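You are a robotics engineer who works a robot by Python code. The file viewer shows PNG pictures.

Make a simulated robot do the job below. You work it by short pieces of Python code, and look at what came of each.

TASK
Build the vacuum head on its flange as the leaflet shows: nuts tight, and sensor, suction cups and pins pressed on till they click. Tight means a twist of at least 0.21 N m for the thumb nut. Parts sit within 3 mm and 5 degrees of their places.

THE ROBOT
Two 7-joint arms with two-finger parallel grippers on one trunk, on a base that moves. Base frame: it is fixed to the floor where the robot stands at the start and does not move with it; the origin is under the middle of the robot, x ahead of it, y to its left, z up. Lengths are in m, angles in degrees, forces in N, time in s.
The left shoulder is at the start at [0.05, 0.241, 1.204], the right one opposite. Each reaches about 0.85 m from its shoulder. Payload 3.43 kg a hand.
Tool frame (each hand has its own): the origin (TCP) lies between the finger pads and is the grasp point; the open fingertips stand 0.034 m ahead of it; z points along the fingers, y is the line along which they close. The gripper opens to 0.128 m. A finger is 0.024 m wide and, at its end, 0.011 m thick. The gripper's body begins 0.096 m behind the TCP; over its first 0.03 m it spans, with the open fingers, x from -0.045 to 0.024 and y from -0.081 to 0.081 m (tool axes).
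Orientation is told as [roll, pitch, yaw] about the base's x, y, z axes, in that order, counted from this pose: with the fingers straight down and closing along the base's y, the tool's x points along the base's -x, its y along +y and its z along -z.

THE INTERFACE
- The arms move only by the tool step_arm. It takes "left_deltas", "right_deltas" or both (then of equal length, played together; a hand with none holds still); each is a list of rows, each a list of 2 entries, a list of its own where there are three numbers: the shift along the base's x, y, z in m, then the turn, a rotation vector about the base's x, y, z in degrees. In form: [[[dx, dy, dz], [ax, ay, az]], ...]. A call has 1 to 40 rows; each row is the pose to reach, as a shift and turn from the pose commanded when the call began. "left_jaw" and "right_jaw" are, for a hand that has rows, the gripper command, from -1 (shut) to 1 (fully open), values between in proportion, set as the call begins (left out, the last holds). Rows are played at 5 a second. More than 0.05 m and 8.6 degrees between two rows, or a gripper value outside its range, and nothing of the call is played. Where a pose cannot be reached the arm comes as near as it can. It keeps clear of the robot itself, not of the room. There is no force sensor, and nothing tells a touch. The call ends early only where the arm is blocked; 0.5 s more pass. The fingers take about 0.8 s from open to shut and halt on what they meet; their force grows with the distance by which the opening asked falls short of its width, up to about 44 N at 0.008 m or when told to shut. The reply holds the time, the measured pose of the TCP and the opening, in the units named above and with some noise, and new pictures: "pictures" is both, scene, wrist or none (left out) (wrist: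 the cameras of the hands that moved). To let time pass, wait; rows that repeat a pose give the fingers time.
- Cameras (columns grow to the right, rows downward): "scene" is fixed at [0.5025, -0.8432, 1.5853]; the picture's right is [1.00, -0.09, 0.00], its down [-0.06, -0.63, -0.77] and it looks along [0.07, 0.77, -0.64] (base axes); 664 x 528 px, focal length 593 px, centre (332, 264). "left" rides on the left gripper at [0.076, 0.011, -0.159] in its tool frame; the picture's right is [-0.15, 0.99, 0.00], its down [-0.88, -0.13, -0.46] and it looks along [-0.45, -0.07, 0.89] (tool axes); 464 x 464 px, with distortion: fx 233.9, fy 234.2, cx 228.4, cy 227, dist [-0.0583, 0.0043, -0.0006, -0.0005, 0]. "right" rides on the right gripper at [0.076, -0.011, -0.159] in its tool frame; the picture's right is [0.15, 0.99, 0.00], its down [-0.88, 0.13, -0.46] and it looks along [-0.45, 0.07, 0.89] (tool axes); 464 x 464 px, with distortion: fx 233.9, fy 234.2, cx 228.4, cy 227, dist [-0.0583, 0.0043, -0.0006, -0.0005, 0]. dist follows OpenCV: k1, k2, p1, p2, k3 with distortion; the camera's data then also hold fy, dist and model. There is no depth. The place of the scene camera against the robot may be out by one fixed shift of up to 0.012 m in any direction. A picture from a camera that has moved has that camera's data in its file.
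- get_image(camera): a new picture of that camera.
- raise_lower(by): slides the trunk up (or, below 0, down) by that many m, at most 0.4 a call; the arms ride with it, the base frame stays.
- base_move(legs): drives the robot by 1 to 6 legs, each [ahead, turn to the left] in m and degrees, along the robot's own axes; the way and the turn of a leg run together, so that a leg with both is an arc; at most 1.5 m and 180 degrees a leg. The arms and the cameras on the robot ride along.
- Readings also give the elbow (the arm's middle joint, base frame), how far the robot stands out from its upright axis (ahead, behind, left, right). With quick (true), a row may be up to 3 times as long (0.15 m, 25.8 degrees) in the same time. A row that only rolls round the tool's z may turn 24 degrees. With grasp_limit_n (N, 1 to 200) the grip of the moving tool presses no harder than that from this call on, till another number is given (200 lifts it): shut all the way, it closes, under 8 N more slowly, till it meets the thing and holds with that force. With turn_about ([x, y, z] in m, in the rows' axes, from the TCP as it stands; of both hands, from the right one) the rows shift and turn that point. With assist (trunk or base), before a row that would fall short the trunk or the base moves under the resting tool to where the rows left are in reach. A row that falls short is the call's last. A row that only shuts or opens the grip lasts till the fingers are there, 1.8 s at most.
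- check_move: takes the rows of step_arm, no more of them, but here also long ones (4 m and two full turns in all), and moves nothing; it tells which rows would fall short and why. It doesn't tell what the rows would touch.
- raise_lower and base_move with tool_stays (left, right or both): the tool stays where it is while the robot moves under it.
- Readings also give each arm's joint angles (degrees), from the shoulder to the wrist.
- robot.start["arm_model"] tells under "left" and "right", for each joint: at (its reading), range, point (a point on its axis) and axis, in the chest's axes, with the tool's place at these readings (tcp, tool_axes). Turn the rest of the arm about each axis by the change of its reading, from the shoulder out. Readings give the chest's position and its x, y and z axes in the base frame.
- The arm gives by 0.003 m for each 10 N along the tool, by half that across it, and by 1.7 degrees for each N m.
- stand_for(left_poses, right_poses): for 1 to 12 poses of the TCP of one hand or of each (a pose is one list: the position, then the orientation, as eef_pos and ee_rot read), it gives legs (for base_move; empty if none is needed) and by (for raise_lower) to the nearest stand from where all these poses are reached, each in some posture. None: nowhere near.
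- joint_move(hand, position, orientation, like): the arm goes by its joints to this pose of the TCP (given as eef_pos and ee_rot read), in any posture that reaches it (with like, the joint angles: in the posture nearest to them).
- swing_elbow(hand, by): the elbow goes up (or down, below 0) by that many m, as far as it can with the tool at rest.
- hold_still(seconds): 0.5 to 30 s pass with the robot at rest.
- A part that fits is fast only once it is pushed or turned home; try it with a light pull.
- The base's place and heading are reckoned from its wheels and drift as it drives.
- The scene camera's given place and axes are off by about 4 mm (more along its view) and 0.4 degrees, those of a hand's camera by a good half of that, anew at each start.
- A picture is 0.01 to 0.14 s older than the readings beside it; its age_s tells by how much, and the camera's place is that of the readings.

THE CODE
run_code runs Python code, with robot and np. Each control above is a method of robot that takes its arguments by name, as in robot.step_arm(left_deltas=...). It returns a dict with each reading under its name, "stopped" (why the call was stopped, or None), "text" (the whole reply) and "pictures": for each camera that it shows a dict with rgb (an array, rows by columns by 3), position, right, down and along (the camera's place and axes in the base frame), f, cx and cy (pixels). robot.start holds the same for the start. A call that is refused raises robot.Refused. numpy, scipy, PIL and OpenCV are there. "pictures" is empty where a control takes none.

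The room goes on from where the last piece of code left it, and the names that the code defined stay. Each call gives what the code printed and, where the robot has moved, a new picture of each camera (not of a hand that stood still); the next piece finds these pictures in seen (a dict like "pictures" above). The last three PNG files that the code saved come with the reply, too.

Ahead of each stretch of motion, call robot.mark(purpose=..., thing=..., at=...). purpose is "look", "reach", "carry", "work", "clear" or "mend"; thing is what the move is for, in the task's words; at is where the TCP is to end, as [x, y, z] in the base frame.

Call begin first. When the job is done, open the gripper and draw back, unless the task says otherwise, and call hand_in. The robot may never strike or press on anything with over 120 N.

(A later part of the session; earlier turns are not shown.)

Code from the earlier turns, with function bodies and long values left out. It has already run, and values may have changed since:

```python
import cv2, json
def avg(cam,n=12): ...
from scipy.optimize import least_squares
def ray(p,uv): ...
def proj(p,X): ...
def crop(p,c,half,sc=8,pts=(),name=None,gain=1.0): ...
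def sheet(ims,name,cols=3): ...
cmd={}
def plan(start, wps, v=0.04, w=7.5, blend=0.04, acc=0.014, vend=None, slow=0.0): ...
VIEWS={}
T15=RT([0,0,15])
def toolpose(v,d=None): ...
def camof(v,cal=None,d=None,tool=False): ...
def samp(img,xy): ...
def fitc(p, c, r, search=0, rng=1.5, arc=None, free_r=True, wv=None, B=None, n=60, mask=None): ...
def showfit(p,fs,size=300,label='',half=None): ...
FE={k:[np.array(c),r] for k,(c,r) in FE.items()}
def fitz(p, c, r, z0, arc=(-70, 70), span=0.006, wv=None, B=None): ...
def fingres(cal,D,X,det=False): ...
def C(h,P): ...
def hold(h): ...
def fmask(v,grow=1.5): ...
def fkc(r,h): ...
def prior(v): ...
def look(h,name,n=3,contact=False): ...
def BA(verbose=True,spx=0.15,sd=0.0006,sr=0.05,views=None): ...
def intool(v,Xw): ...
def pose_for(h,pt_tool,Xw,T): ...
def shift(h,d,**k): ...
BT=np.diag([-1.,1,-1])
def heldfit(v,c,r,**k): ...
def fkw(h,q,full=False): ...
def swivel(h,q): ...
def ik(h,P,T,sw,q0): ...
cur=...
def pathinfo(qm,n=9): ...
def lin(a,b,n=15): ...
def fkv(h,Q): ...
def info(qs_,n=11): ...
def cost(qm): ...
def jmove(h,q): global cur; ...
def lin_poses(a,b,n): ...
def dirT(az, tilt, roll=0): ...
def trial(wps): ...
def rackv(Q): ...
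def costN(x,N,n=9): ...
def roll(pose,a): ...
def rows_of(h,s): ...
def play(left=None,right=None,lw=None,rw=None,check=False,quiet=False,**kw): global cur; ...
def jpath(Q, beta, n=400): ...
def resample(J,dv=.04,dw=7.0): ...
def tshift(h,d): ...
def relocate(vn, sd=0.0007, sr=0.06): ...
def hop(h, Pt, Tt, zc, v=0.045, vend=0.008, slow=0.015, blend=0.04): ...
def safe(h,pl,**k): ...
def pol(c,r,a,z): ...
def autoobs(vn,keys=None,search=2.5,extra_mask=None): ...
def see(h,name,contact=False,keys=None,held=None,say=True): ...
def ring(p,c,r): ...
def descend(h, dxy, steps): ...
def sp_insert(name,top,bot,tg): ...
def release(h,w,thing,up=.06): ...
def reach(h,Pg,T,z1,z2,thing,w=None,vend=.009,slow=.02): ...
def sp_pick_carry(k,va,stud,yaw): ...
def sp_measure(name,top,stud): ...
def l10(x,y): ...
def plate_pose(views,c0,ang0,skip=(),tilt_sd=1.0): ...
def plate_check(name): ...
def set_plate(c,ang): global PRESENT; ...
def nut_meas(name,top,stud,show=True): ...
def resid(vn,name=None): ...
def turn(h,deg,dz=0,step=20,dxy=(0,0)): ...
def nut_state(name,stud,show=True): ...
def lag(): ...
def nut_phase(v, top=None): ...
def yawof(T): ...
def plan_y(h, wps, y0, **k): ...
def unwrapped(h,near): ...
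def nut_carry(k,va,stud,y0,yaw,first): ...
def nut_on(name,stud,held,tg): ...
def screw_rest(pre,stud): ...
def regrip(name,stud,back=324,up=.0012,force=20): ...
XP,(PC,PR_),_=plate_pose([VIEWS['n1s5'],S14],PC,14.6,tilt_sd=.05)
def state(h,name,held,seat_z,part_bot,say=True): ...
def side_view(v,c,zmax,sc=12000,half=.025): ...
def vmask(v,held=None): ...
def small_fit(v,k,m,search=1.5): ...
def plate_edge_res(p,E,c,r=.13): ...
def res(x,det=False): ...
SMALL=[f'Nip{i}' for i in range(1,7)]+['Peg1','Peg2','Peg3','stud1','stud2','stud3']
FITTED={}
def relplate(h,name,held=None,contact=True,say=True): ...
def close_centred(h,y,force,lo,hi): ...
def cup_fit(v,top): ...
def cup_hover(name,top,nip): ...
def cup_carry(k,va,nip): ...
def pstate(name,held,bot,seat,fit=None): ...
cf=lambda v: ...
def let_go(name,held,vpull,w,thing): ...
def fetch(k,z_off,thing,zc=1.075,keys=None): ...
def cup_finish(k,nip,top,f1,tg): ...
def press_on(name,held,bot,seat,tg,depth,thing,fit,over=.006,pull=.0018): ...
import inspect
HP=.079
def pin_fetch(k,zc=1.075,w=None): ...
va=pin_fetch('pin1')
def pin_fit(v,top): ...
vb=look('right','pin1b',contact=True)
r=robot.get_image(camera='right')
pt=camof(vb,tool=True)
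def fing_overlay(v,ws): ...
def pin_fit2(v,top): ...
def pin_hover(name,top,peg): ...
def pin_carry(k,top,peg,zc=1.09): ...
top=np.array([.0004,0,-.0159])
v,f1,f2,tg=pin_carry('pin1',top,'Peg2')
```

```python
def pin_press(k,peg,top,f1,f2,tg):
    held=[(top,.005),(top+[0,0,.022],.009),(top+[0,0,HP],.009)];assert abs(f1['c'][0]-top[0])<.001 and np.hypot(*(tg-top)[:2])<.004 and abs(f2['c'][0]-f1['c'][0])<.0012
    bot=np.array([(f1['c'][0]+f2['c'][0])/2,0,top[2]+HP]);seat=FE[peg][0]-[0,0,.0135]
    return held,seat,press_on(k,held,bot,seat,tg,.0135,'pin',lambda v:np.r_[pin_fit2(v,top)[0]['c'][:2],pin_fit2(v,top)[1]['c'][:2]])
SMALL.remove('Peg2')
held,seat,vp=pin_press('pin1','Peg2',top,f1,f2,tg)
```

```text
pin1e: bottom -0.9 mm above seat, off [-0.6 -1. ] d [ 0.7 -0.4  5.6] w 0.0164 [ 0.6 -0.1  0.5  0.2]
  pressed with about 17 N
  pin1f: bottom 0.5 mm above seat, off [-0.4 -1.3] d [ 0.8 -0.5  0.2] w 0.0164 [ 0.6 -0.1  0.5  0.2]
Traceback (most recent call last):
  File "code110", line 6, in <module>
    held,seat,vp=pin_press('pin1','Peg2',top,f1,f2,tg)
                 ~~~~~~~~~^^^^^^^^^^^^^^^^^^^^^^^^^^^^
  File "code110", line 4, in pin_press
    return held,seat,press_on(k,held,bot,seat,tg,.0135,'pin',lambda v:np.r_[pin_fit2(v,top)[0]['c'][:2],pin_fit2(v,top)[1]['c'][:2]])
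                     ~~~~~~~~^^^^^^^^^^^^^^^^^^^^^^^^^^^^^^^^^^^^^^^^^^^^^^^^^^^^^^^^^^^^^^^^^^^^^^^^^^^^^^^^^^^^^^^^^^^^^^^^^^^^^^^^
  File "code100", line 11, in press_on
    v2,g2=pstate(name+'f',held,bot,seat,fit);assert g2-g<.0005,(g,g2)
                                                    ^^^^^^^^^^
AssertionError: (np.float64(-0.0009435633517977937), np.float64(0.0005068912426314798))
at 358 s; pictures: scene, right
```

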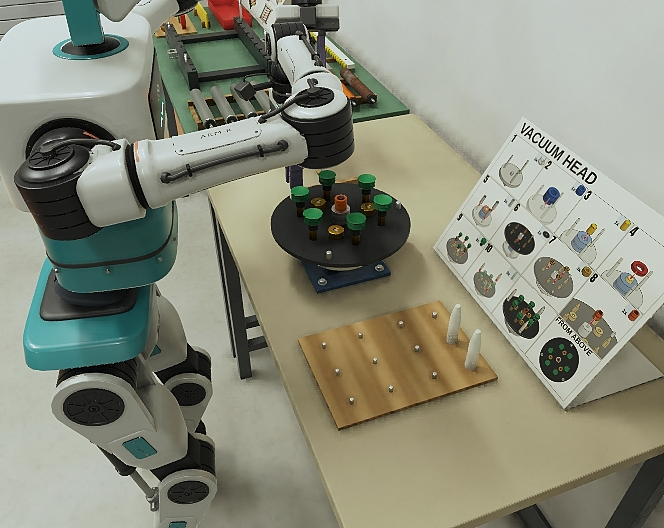

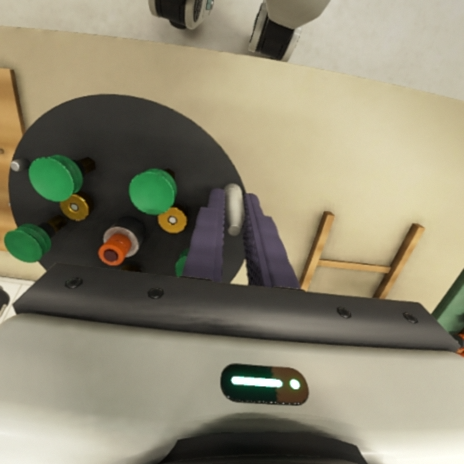

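```python
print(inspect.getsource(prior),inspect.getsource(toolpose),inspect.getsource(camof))
for k in ['cupAc','cupAe','cupAf','cupAg','pin1c','pin1e','pin1f']:
    v_=VIEWS[k];P,T=toolpose(v_)
    print(k,'cmd',np.round(v_['cmd'][0],4),'rd',np.round(v_['rd'][0],4),'fk',np.round(v_['fk'][0],4),'vis',np.round(P,4),'d',np.round(v_['d'][:3]*1000,1),np.round(np.degrees(v_['d'][3:]),2))
print([k for k in VIEWS if k[-1] in 'ef'])
a=VIEWS['pin1e']['rgb'].astype(float);b=VIEWS['pin1f']['rgb'].astype(float)
im=np.clip(128+3*(a-b),0,255).astype(np.uint8)
cv2.imwrite('a.png',cv2.resize(im[60:300,0:320,::-1],None,fx=4,fy=4,interpolation=cv2.INTER_CUBIC))
```

```text
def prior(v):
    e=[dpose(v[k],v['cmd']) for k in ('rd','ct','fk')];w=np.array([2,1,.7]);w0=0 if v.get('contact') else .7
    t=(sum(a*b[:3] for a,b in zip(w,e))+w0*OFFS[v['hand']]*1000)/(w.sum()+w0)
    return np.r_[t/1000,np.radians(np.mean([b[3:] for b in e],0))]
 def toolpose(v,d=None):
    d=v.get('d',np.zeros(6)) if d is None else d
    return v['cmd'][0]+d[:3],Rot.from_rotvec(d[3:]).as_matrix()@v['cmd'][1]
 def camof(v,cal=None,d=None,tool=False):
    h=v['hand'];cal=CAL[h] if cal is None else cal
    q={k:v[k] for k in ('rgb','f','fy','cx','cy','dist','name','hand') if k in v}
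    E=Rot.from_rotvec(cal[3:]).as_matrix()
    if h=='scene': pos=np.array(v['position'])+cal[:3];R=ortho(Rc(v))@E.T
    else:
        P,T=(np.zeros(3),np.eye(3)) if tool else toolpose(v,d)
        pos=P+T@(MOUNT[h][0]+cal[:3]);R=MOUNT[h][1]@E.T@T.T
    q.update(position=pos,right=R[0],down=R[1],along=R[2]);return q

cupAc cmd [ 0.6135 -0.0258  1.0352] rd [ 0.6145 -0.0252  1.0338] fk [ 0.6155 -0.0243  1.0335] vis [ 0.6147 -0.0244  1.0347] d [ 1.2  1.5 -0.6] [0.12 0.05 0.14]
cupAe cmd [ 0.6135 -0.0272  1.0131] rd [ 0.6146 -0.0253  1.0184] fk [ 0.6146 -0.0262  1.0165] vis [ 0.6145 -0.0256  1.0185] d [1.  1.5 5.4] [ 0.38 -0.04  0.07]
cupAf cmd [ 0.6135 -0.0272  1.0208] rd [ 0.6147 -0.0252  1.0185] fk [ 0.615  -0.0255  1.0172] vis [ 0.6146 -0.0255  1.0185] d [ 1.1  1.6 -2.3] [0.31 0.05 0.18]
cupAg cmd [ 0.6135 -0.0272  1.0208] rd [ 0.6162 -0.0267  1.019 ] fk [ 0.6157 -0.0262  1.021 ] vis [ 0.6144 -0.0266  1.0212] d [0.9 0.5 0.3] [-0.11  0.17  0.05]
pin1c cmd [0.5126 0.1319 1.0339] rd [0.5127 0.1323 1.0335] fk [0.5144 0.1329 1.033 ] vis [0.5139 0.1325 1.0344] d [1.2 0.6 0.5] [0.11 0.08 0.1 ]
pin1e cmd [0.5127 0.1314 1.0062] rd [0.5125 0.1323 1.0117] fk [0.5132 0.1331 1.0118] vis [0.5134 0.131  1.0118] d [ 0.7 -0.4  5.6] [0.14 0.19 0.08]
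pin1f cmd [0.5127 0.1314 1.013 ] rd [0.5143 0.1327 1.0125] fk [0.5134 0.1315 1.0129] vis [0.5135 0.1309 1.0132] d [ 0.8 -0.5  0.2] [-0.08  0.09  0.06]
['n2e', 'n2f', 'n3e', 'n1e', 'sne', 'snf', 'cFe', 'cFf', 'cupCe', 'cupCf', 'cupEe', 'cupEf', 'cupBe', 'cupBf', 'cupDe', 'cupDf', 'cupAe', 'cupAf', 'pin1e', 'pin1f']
at 358 s; pictures: a.png
```

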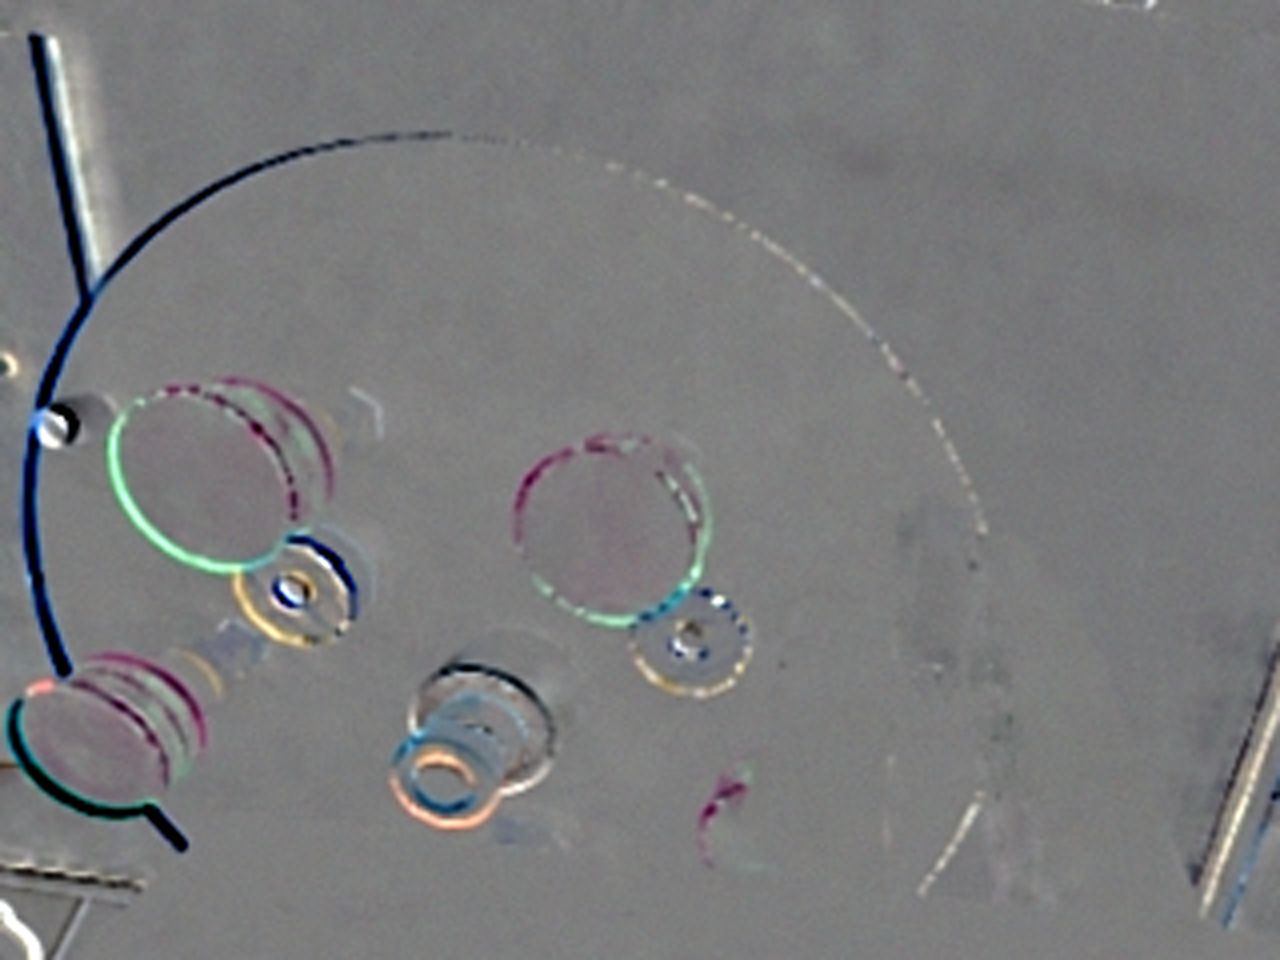

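```python
L,_=avg('left',5);L['hand']='left'
vL=look('left','Lp1',n=5);pl=camof(vL)
cv2.imwrite('b.png',cv2.resize(np.clip(vL['rgb'],0,255).astype(np.uint8)[:,:,::-1],None,fx=2,fy=2,interpolation=cv2.INTER_CUBIC))
print(proj(pl,FE['Peg2'][0]),pl['position'])
Sx,_=avg('scene',6);Sx['hand']='scene';ps=camof(Sx)
sheet([crop(Sx,proj(ps,FE['Peg2'][0]),25,12,[]),crop(Sx,proj(ps,FE['Peg3'][0]),25,12,[])],'a.png')
```

```text
[217.3813 250.1529] [0.5707 0.5065 1.2021]
at 358 s; pictures: b.png, a.png
```

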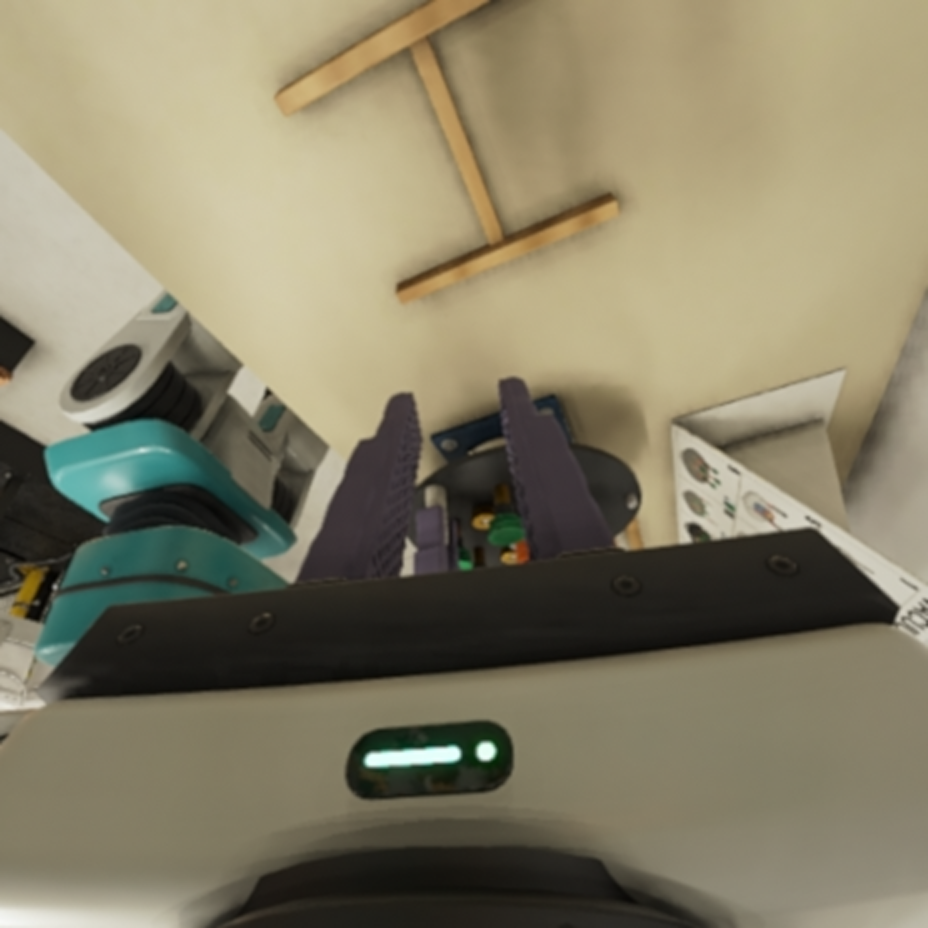

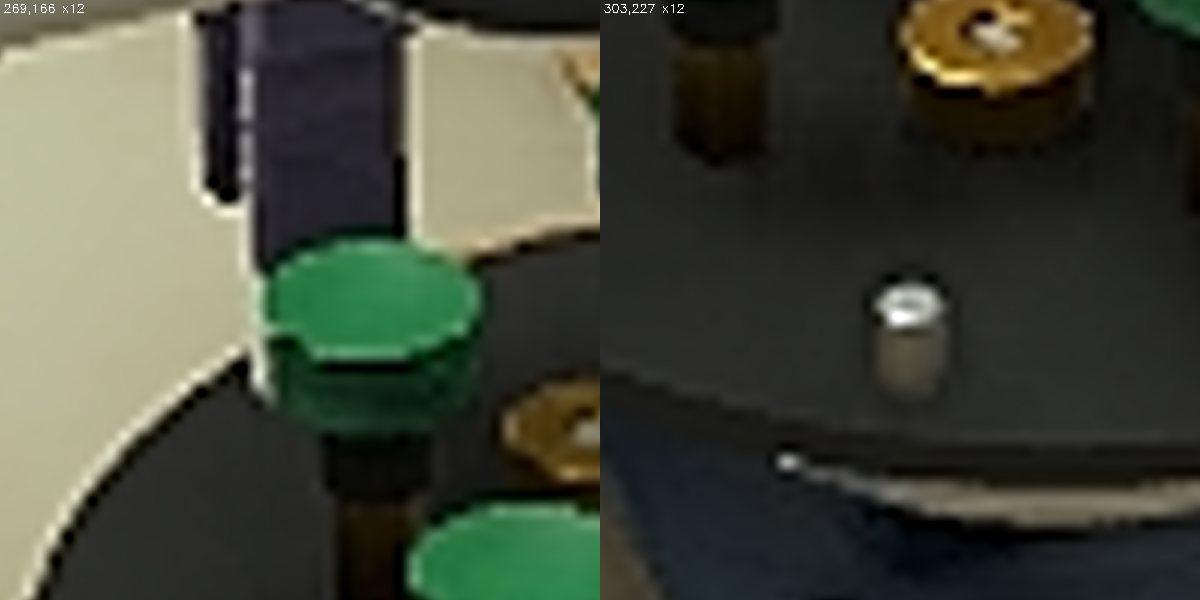

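```python
held=[(top,.005),(top+[0,0,.022],.009),(top+[0,0,HP],.009)];seat=FE['Peg2'][0]-[0,0,.0135];bot=np.array([.0006,0,top[2]+HP])
pfit=lambda v:np.r_[pin_fit2(v,top)[0]['c'][:2],pin_fit2(v,top)[1]['c'][:2]]
robot.mark(purpose="work",thing="pin (light pull to check the click)",at=list(cmd['right'][0]+[0,0,.0022]))
play(right=descend('right',[0,0],[-.0022]));cur['contact']=1
v2,g2=pstate('pin1f2',held,bot,seat,pfit)
vL2=look('left','Lp2',n=5)
pl=camof(vL2)
sheet([crop(camof(x),proj(pl,seat),16,18,[(ring(pl,seat,.009)['U'],(255,0,255))]) for x in (vL,vL2)],'a.png')
```

```text
t=358.5 right n=1 cmd [0.5127 0.1314 1.0152] [ 0.  0. 15.] err [ 1.99  1.48 -2.62 -0.17  0.26  0.1 ] fk [ 1.4 -0.  -2.5] w 0.0164 q [96.8, -2.9, -89.1, 90.1, 97.0, -90.7, 84.0] chest 1.2067
  pin1f2: bottom 0.4 mm above seat, off [-0.2 -1.2] d [ 1.2 -0.3 -2.1] w 0.0164 [ 0.6 -0.   0.5  0.2]
at 359 s; pictures: scene, a.png
```

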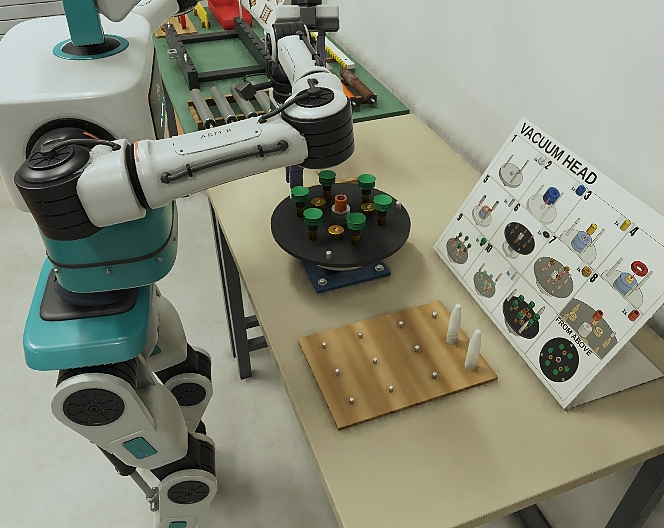

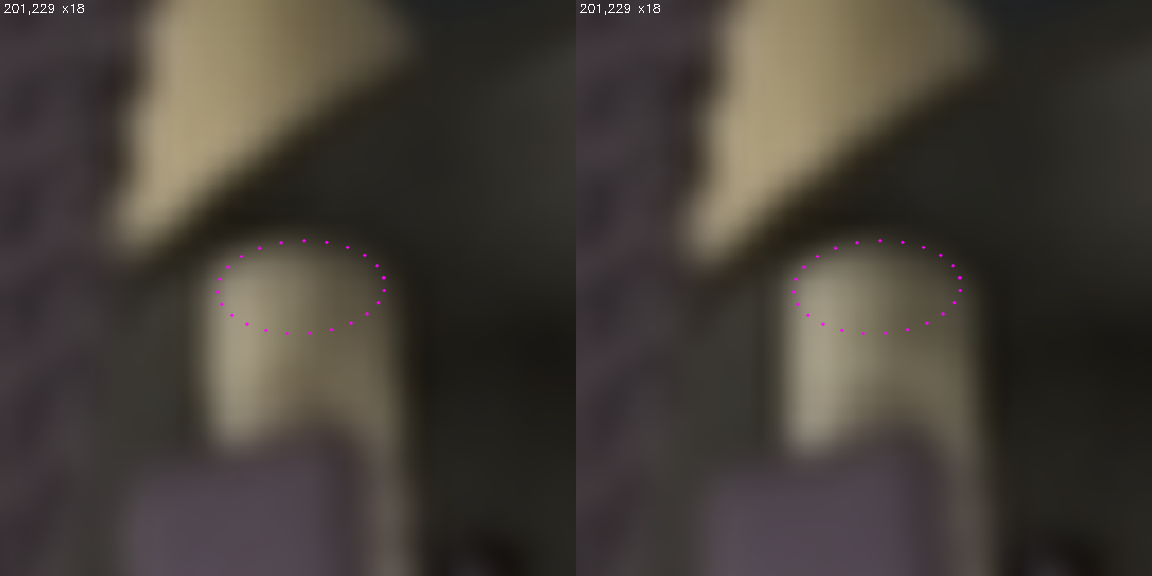

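```python
def flow_pts(va_,vb_,pts,win=9):
    g=lambda v:cv2.cvtColor(np.clip(v['rgb'],0,255).astype(np.uint8),cv2.COLOR_RGB2GRAY)
    q,st,_=cv2.calcOpticalFlowPyrLK(g(va_),g(vb_),pts.astype(np.float32)[:,None],None,winSize=(win,win),maxLevel=1,criteria=(3,50,.001));return q[:,0]-pts
def onz(p,uv,z):
    r=ray(p,uv);return p['position']+r*(z-p['position'][2])/r[2]
print(FE.keys())
def rel_motion(a,b):
    A,B_=VIEWS[a],VIEWS[b];p=camof(A)
    ga=cv2.GaussianBlur(A['rgb'].astype(np.float32),(0,0),.8);gb=cv2.GaussianBlur(B_['rgb'].astype(np.float32),(0,0),.8)
    gx=cv2.Sobel((ga+gb)/2,cv2.CV_32F,1,0)/8;gy=cv2.Sobel((ga+gb)/2,cv2.CV_32F,0,1)/8
    mag=np.sqrt((gx**2+gy**2).sum(2));ys,xs=np.nonzero(mag>14);ok=(ys<255)&(xs>3)&(xs<460)&~fmask(A,4)[ys,xs];ys,xs=ys[ok],xs[ok]
    out={}
    X9=np.array([onz(p,np.array([x,y],float),.9496) for x,y in zip(xs,ys)]);X8=np.array([onz(p,np.array([x,y],float),.86) for x,y in zip(xs,ys)])
    rad=np.hypot(*(X9-PC)[:,:2].T);green=(ga[ys,xs,1]-ga[ys,xs,0])>8
    sets={'world':((rad>.15)&~green&(ys>25+xs*.13),X8),'plate':((abs(rad-FE['Plate'][1])<.003)&~green,X9)}
    return A,B_,p,ga,gb,gx,gy,xs,ys,sets
def solve(a,b):
    A,B_,p,ga,gb,gx,gy,xs,ys,sets=rel_motion(a,b)
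    def res(d,k,Xf=None):
        m,X=sets[k];Xm=X[m] if Xf is None else Xf(X[m]);q=camof(A,d=A['d']+d);U=proj(q,Xm)
        return (samp(gb,U)-ga[ys[m],xs[m]]).ravel()/6
    s=least_squares(lambda d:np.r_[res(d,'world'),d[3:]/np.radians(.05)],np.zeros(6),x_scale=1e-3,diff_step=None,loss='soft_l1');d=s.x
    Xf=lambda e:(lambda X:X+np.c_[0*X[:,0]+e[3],0*X[:,0]+e[4],e[0]+e[1]*(X[:,0]-PC[0])+e[2]*(X[:,1]-PC[1])])
    s2=least_squares(lambda e:np.r_[res(d,'plate',Xf(e)),e[3:]/.00005],np.zeros(5),x_scale=1e-3,loss='soft_l1')
    print(a,b,'n',sets['world'][0].sum(),sets['plate'][0].sum(),'hand vs world',np.round(d[:3]*1000,2),np.round(np.degrees(d[3:]),2),'plate dz',round(s2.x[0]*1000,2),'slopes deg',np.round(np.degrees(s2.x[1:3]),2),np.round(s2.x[3:]*1000,2))
solve('pin1e','pin1f');solve('pin1f','pin1f2')
```

```text
dict_keys(['blue', 'sensor', 'nut3', 'nut2', 'nut1', 'flange', 'plate', 'boss', 'red', 'yellow', 'cupA', 'cupB', 'cupC', 'cupD', 'cupE', 'cupF', 'sp1', 'sp2', 'sp3', 'bolt1', 'bolt2', 'bolt3', 'bolt4', 'blueold', 'body', 'stud1', 'stud2', 'stud3', 'hole1', 'hole2', 'hole3', 'peg1', 'peg2', 'peg3', 'nip1', 'nip2', 'nip3', 'nip4', 'nip5', 'hub1', 'Plate', 'Boss', 'Peg1', 'Peg2', 'Peg3', 'Nip1', 'Nip2', 'Nip3', 'Nip4', 'Nip5', 'Nip6', 'Hub1', 'pin1', 'pin2', 'pin3'])
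pin1e pin1f n 1275 1552 hand vs world [-0.4  -0.78  0.75] [-0.17 -0.25 -0.02] plate dz -0.3 slopes deg [0.03 0.4 ] [-0.11 -0.87]
pin1f pin1f2 n 1340 1493 hand vs world [-0.4  -0.09  0.08] [ 0.   -0.05  0.04] plate dz 0.23 slopes deg [0.2  0.21] [-0.29 -0.28]
at 359 s; pictures: none, as the robot has not moved
```

```python
up=let_go('pin1g',held,v2,.04,'pin');FITTED['Peg2']=(seat,.009,0,HP)
assert up>.0006
vg=VIEWS['pin1g'];print(intool(vg,seat),[f['c'] for f in pin_fit(vg,intool(vg,seat+[0,0,HP]))])
def pin_fetch(k,zc=1.085):
    Pg=np.r_[FE[k][0][:2],.922];Pc=C('right',Pg);P0,T0=cmd['right']
    robot.mark(purpose="reach",thing="pin",at=[float(x) for x in Pg])
    mid=np.r_[P0[:2]+(Pc[:2]-P0[:2])*.72,zc]
    safe('right',plan(cmd['right'],[(np.r_[P0[:2],zc+.015],T0),(mid,T15),(np.r_[Pc[:2],Pc[2]+.085],T15),(Pc,T15)],v=.045,vend=.011,slow=.025,blend=.03))
    return look('right',k+'a')
# clearance of the fingertips over the fitted pin along the planned way
Pc=C('right',np.r_[FE['pin2'][0][:2],.922]);P0,T0=cmd['right'];mid=np.r_[P0[:2]+(Pc[:2]-P0[:2])*.72,1.085]
print(np.round([r[0] for r in plan(cmd['right'],[(np.r_[P0[:2],1.1],T0),(mid,T15),(np.r_[Pc[:2],Pc[2]+.085],T15),(Pc,T15)],v=.045,vend=.011,slow=.025,blend=.03)],3))
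va=pin_fetch('pin2')
pt=camof(va,tool=True);top=intool(va,FE['pin2'][0]);print(top)
f1,f2=pin_fit(va,top);print(f1['c'],f1['r'],f1['ok'],f2['c'],f2['ok'])
sheet([showfit(pt,[f1,f2],600,half=40)],'a.png')
```

```text
hand sprang up by 3.7 mm
[0.0004 0.0001 0.0673] [array([-0.0003,  0.0003, -0.0117]), array([0.0002, 0.0003, 0.0673])]
[[ 0.513  0.131  1.022]
 [ 0.513  0.131  1.043]
 [ 0.513  0.131  1.078]
 [ 0.527  0.113  1.098]
 [ 0.554  0.078  1.097]
 [ 0.581  0.043  1.094]
 [ 0.608  0.008  1.092]
 [ 0.636 -0.027  1.09 ]
 [ 0.663 -0.063  1.087]
 [ 0.689 -0.097  1.081]
 [ 0.713 -0.127  1.059]
 [ 0.735 -0.156  1.034]
 [ 0.755 -0.181  1.006]
 [ 0.759 -0.187  0.974]
 [ 0.759 -0.187  0.951]
 [ 0.759 -0.187  0.939]
 [ 0.759 -0.187  0.929]
 [ 0.759 -0.187  0.922]]
t=363.5 right n=18 cmd [ 0.7591 -0.1869  0.9217] [ 0.  0. 15.] err [ 1.68  1.66 -1.2  -0.05  0.19 -0.  ] fk [ 1.6  0.2 -2.6] w 0.0395 q [85.7, 34.7, -91.0, 69.4, 88.0, -85.7, 25.6] chest 1.1995
[ 0.0007 -0.0007 -0.0163]
[ 0.0011  0.0006 -0.0163] 0.0039829614175588765 1.0 [0.0001 0.0006 0.0627] 0.8695652173913043
at 364 s; pictures: scene, right, a.png
```

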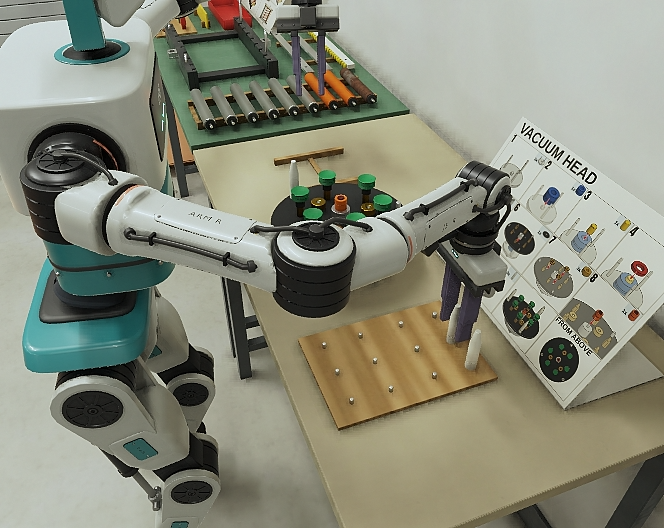

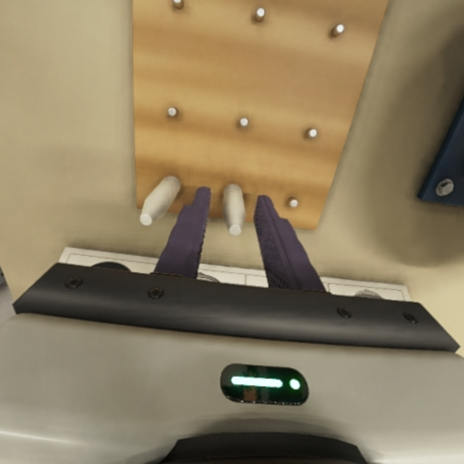

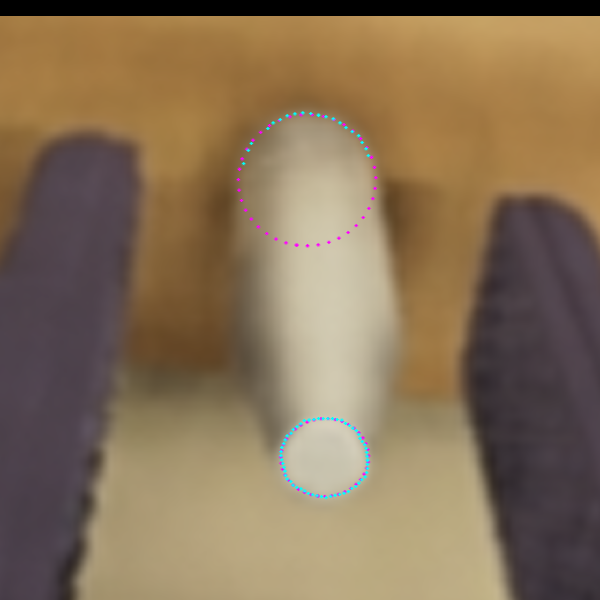

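```python
top=f1['c'].copy()
close_centred('right',top[1],30,.013,.021)
vb=look('right','pin2b',contact=True);top=top*[1,0,1];f1,f2=pin_fit2(vb,top);print(f1['c'],f1['ok'],f2['c'],f2['ok'])
top[0]=(f1['c'][0]+f2['c'][0])/2
v,f1,f2,tg=pin_carry('pin2',top,'Peg1',zc=1.08)
```

```text
grip width 0.0165
[ 0.0011 -0.0002 -0.0163] 1.0 [0.0005 0.0003 0.0627] 0.8
t=368.3 right n=14 cmd [0.7087 0.0771 1.0335] [ 0.  0. 15.] err [ 2.85  0.26  1.32 -0.05  0.19 -0.  ] fk [2.8 0.4 2.6] w 0.0165 q [96.4, -2.3, -87.3, 51.0, 93.6, -96.0, 44.5] chest 1.2046
   pin2c d [ 2.4 -0.3  2. ] prior [ 2.3 -0.3  1.9] {'edge': (72, np.float64(0.11)), 'stud1': [0.1, -0.1], 'stud2': [-0.3, -1.3]}
  w 0.0165 tip [ 0.001  -0.0002 -0.0163] 0.88 foot [ 0.0009 -0.0001  0.0627] 0.95 target [0.0018 0.0009 0.0724]
at 368 s; pictures: scene, right, a.png
```

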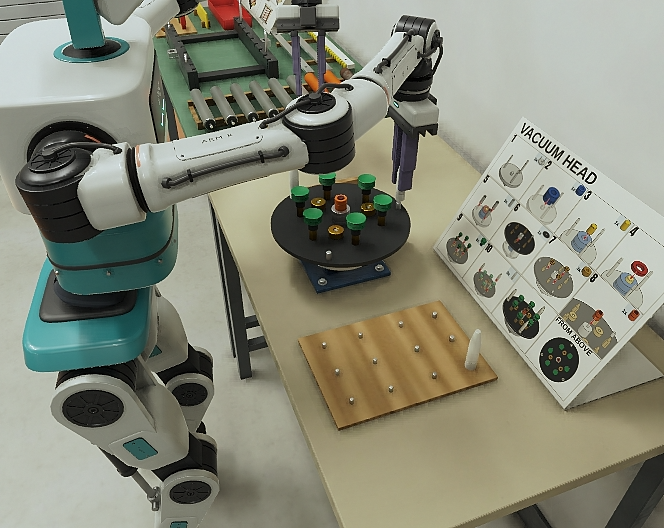

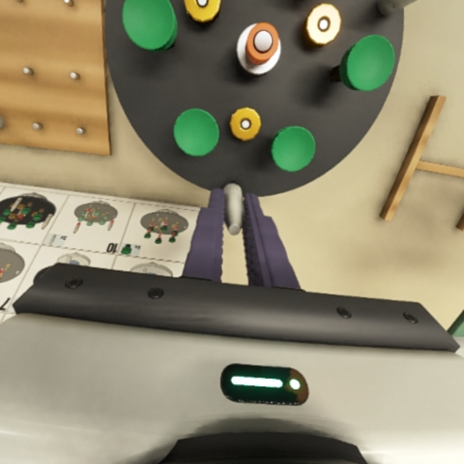

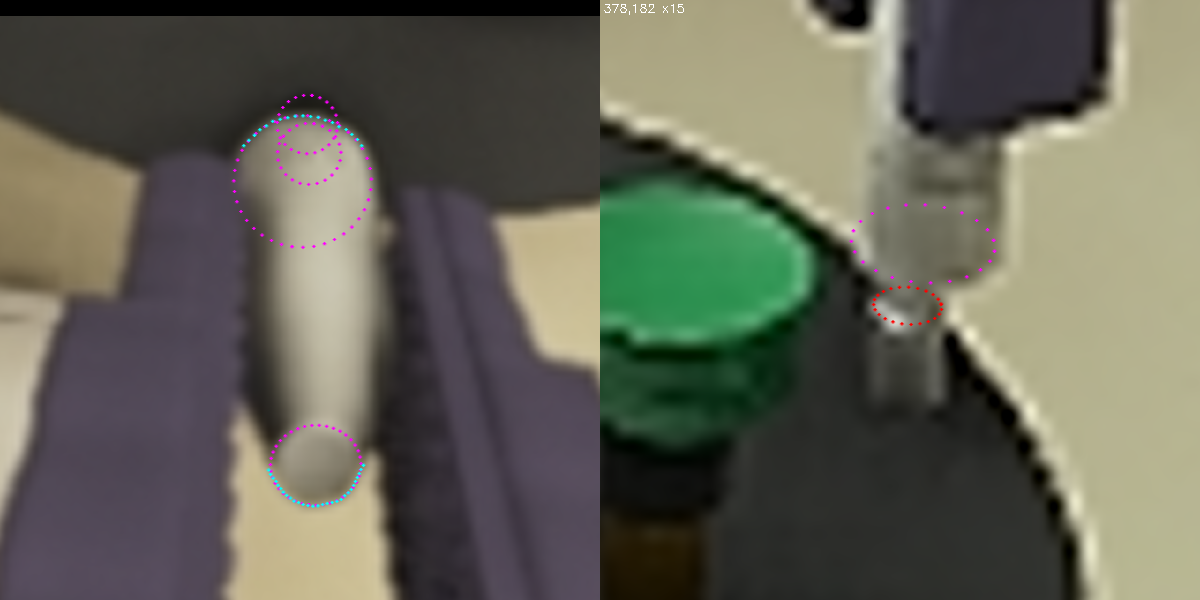

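```python
def pin_press(k,peg,top,f1,f2,tg,over=.006,pull=.0028,free=None):
    held=[(top,.005),(top+[0,0,.022],.009),(top+[0,0,HP],.009)];assert abs(f1['c'][0]-top[0])<.001 and np.hypot(*(tg-top)[:2])<.004 and abs(f2['c'][0]-f1['c'][0])<.0012
    bot=np.array([(f1['c'][0]+f2['c'][0])/2,0,top[2]+HP]);seat=FE[peg][0]-[0,0,.0135];depth=.0135
    if peg in SMALL: SMALL.remove(peg)
    fit=lambda v:np.r_[pin_fit2(v,top)[0]['c'][:2],pin_fit2(v,top)[1]['c'][:2]]
    hov=VIEWS[k+'c']['d'][2];free=hov if free is None else free
    tot=tg[2]+depth-bot[2]-(hov-free);n=int(np.ceil((tot-.002)/.0035));st=[.002]+[(tot-.002)/n]*n+[over/3]*3
    robot.mark(purpose="work",thing="pin (press on till it clicks)",at=list(cmd['right'][0]-[0,0,tot]))
    play(right=descend('right',tg[:2]-bot[:2],st),quiet=True);cur['contact']=1;assert not cur['stopped']
    v,g=pstate(k+'e',held,bot,seat,fit);assert -.0025<g<.0008,g
    give=v['d'][2]-free;print('  pressed with about %.0f N'%(give/.0003));assert give>.003
    robot.mark(purpose="work",thing="pin (light pull to check the click)",at=list(cmd['right'][0]+[0,0,give+pull]))
    play(right=descend('right',[0,0],[-give/2,-give/2,-pull]),quiet=True);cur['contact']=1
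    v2,g2=pstate(k+'f',held,bot,seat,fit);print('  pull about %.0f N'%((free-v2['d'][2])/.0003))
    return held,seat,bot,v2,g,g2
held,seat,bot,v2,g,g2=pin_press('pin2','Peg1',top,f1,f2,tg+[.0005,0,0],over=.0065,free=.0012)
```

```text
pin2e: bottom -1.0 mm above seat, off [0.5 2. ] d [2.7 1.5 6.7] w 0.0165 [ 1.  -0.2  0.7  0. ]
  pressed with about 18 N
  pin2f: bottom 1.5 mm above seat, off [-0.9  1.7] d [1.8 1.3 0.9] w 0.0165 [ 1.  -0.2  0.7  0.1]
  pull about 1 N
at 371 s; pictures: scene, right
```

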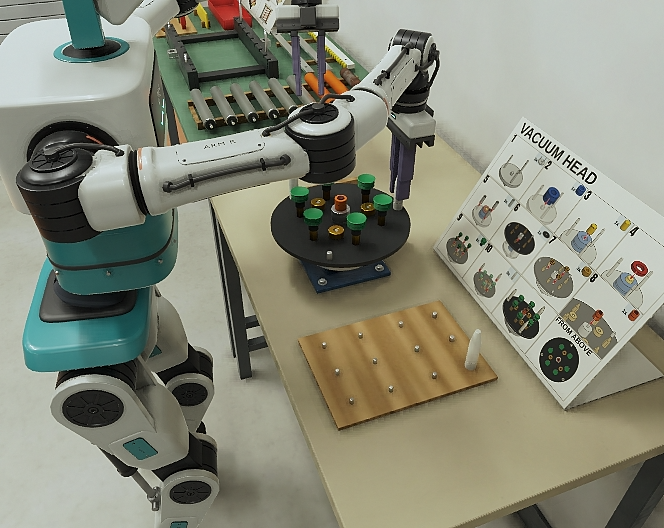

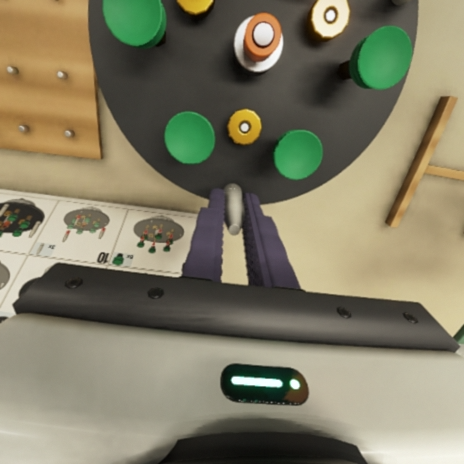

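```python
S1=Sx;S2,_=avg('scene',8);S2['hand']='scene';ps=camof(S2)
for k in ['pin2c','pin2e','pin2f']:
    v_=VIEWS[k];P,T=toolpose(v_)
    print(k,'cmd',np.round(v_['cmd'][0],4),'rd',np.round(v_['rd'][0],4),'fk',np.round(v_['fk'][0],4),'vis',np.round(P,4),'d',np.round(v_['d'][:3]*1000,1),np.round(np.degrees(v_['d'][3:]),2))
a=S1['rgb'].astype(float);b=S2['rgb'].astype(float)
im=np.clip(128+2*(b-a),0,255).astype(np.uint8)
f=lambda x:cv2.resize(np.clip(x,0,255).astype(np.uint8)[160:300,260:425,::-1],None,fx=5,fy=5,interpolation=cv2.INTER_CUBIC)
cv2.imwrite('a.png',np.vstack([np.hstack([f(a),f(b)]),np.hstack([f(im),f(im)*0])]))
a=VIEWS['pin2e']['rgb'].astype(float);b=VIEWS['pin2f']['rgb'].astype(float)
im=np.clip(128+2*(a-b),0,255).astype(np.uint8)
cv2.imwrite('b.png',cv2.resize(im[0:280,:,::-1],None,fx=3,fy=3,interpolation=cv2.INTER_CUBIC))
```

```text
pin2c cmd [0.7087 0.0771 1.0335] rd [0.7115 0.0774 1.0348] fk [0.7115 0.0776 1.0361] vis [0.711  0.0768 1.0355] d [ 2.4 -0.3  2. ] [-0.02  0.17  0.06]
pin2e cmd [0.7071 0.0776 1.0046] rd [0.7105 0.0793 1.0102] fk [0.7106 0.0784 1.0111] vis [0.7098 0.0791 1.0113] d [2.7 1.5 6.7] [ 0.3  -0.42 -0.  ]
pin2f cmd [0.7071 0.0776 1.0129] rd [0.7084 0.079  1.0122] fk [0.709  0.0783 1.0131] vis [0.7089 0.0789 1.0138] d [1.8 1.3 0.9] [0.19 0.05 0.07]
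at 371 s; pictures: a.png, b.png
```

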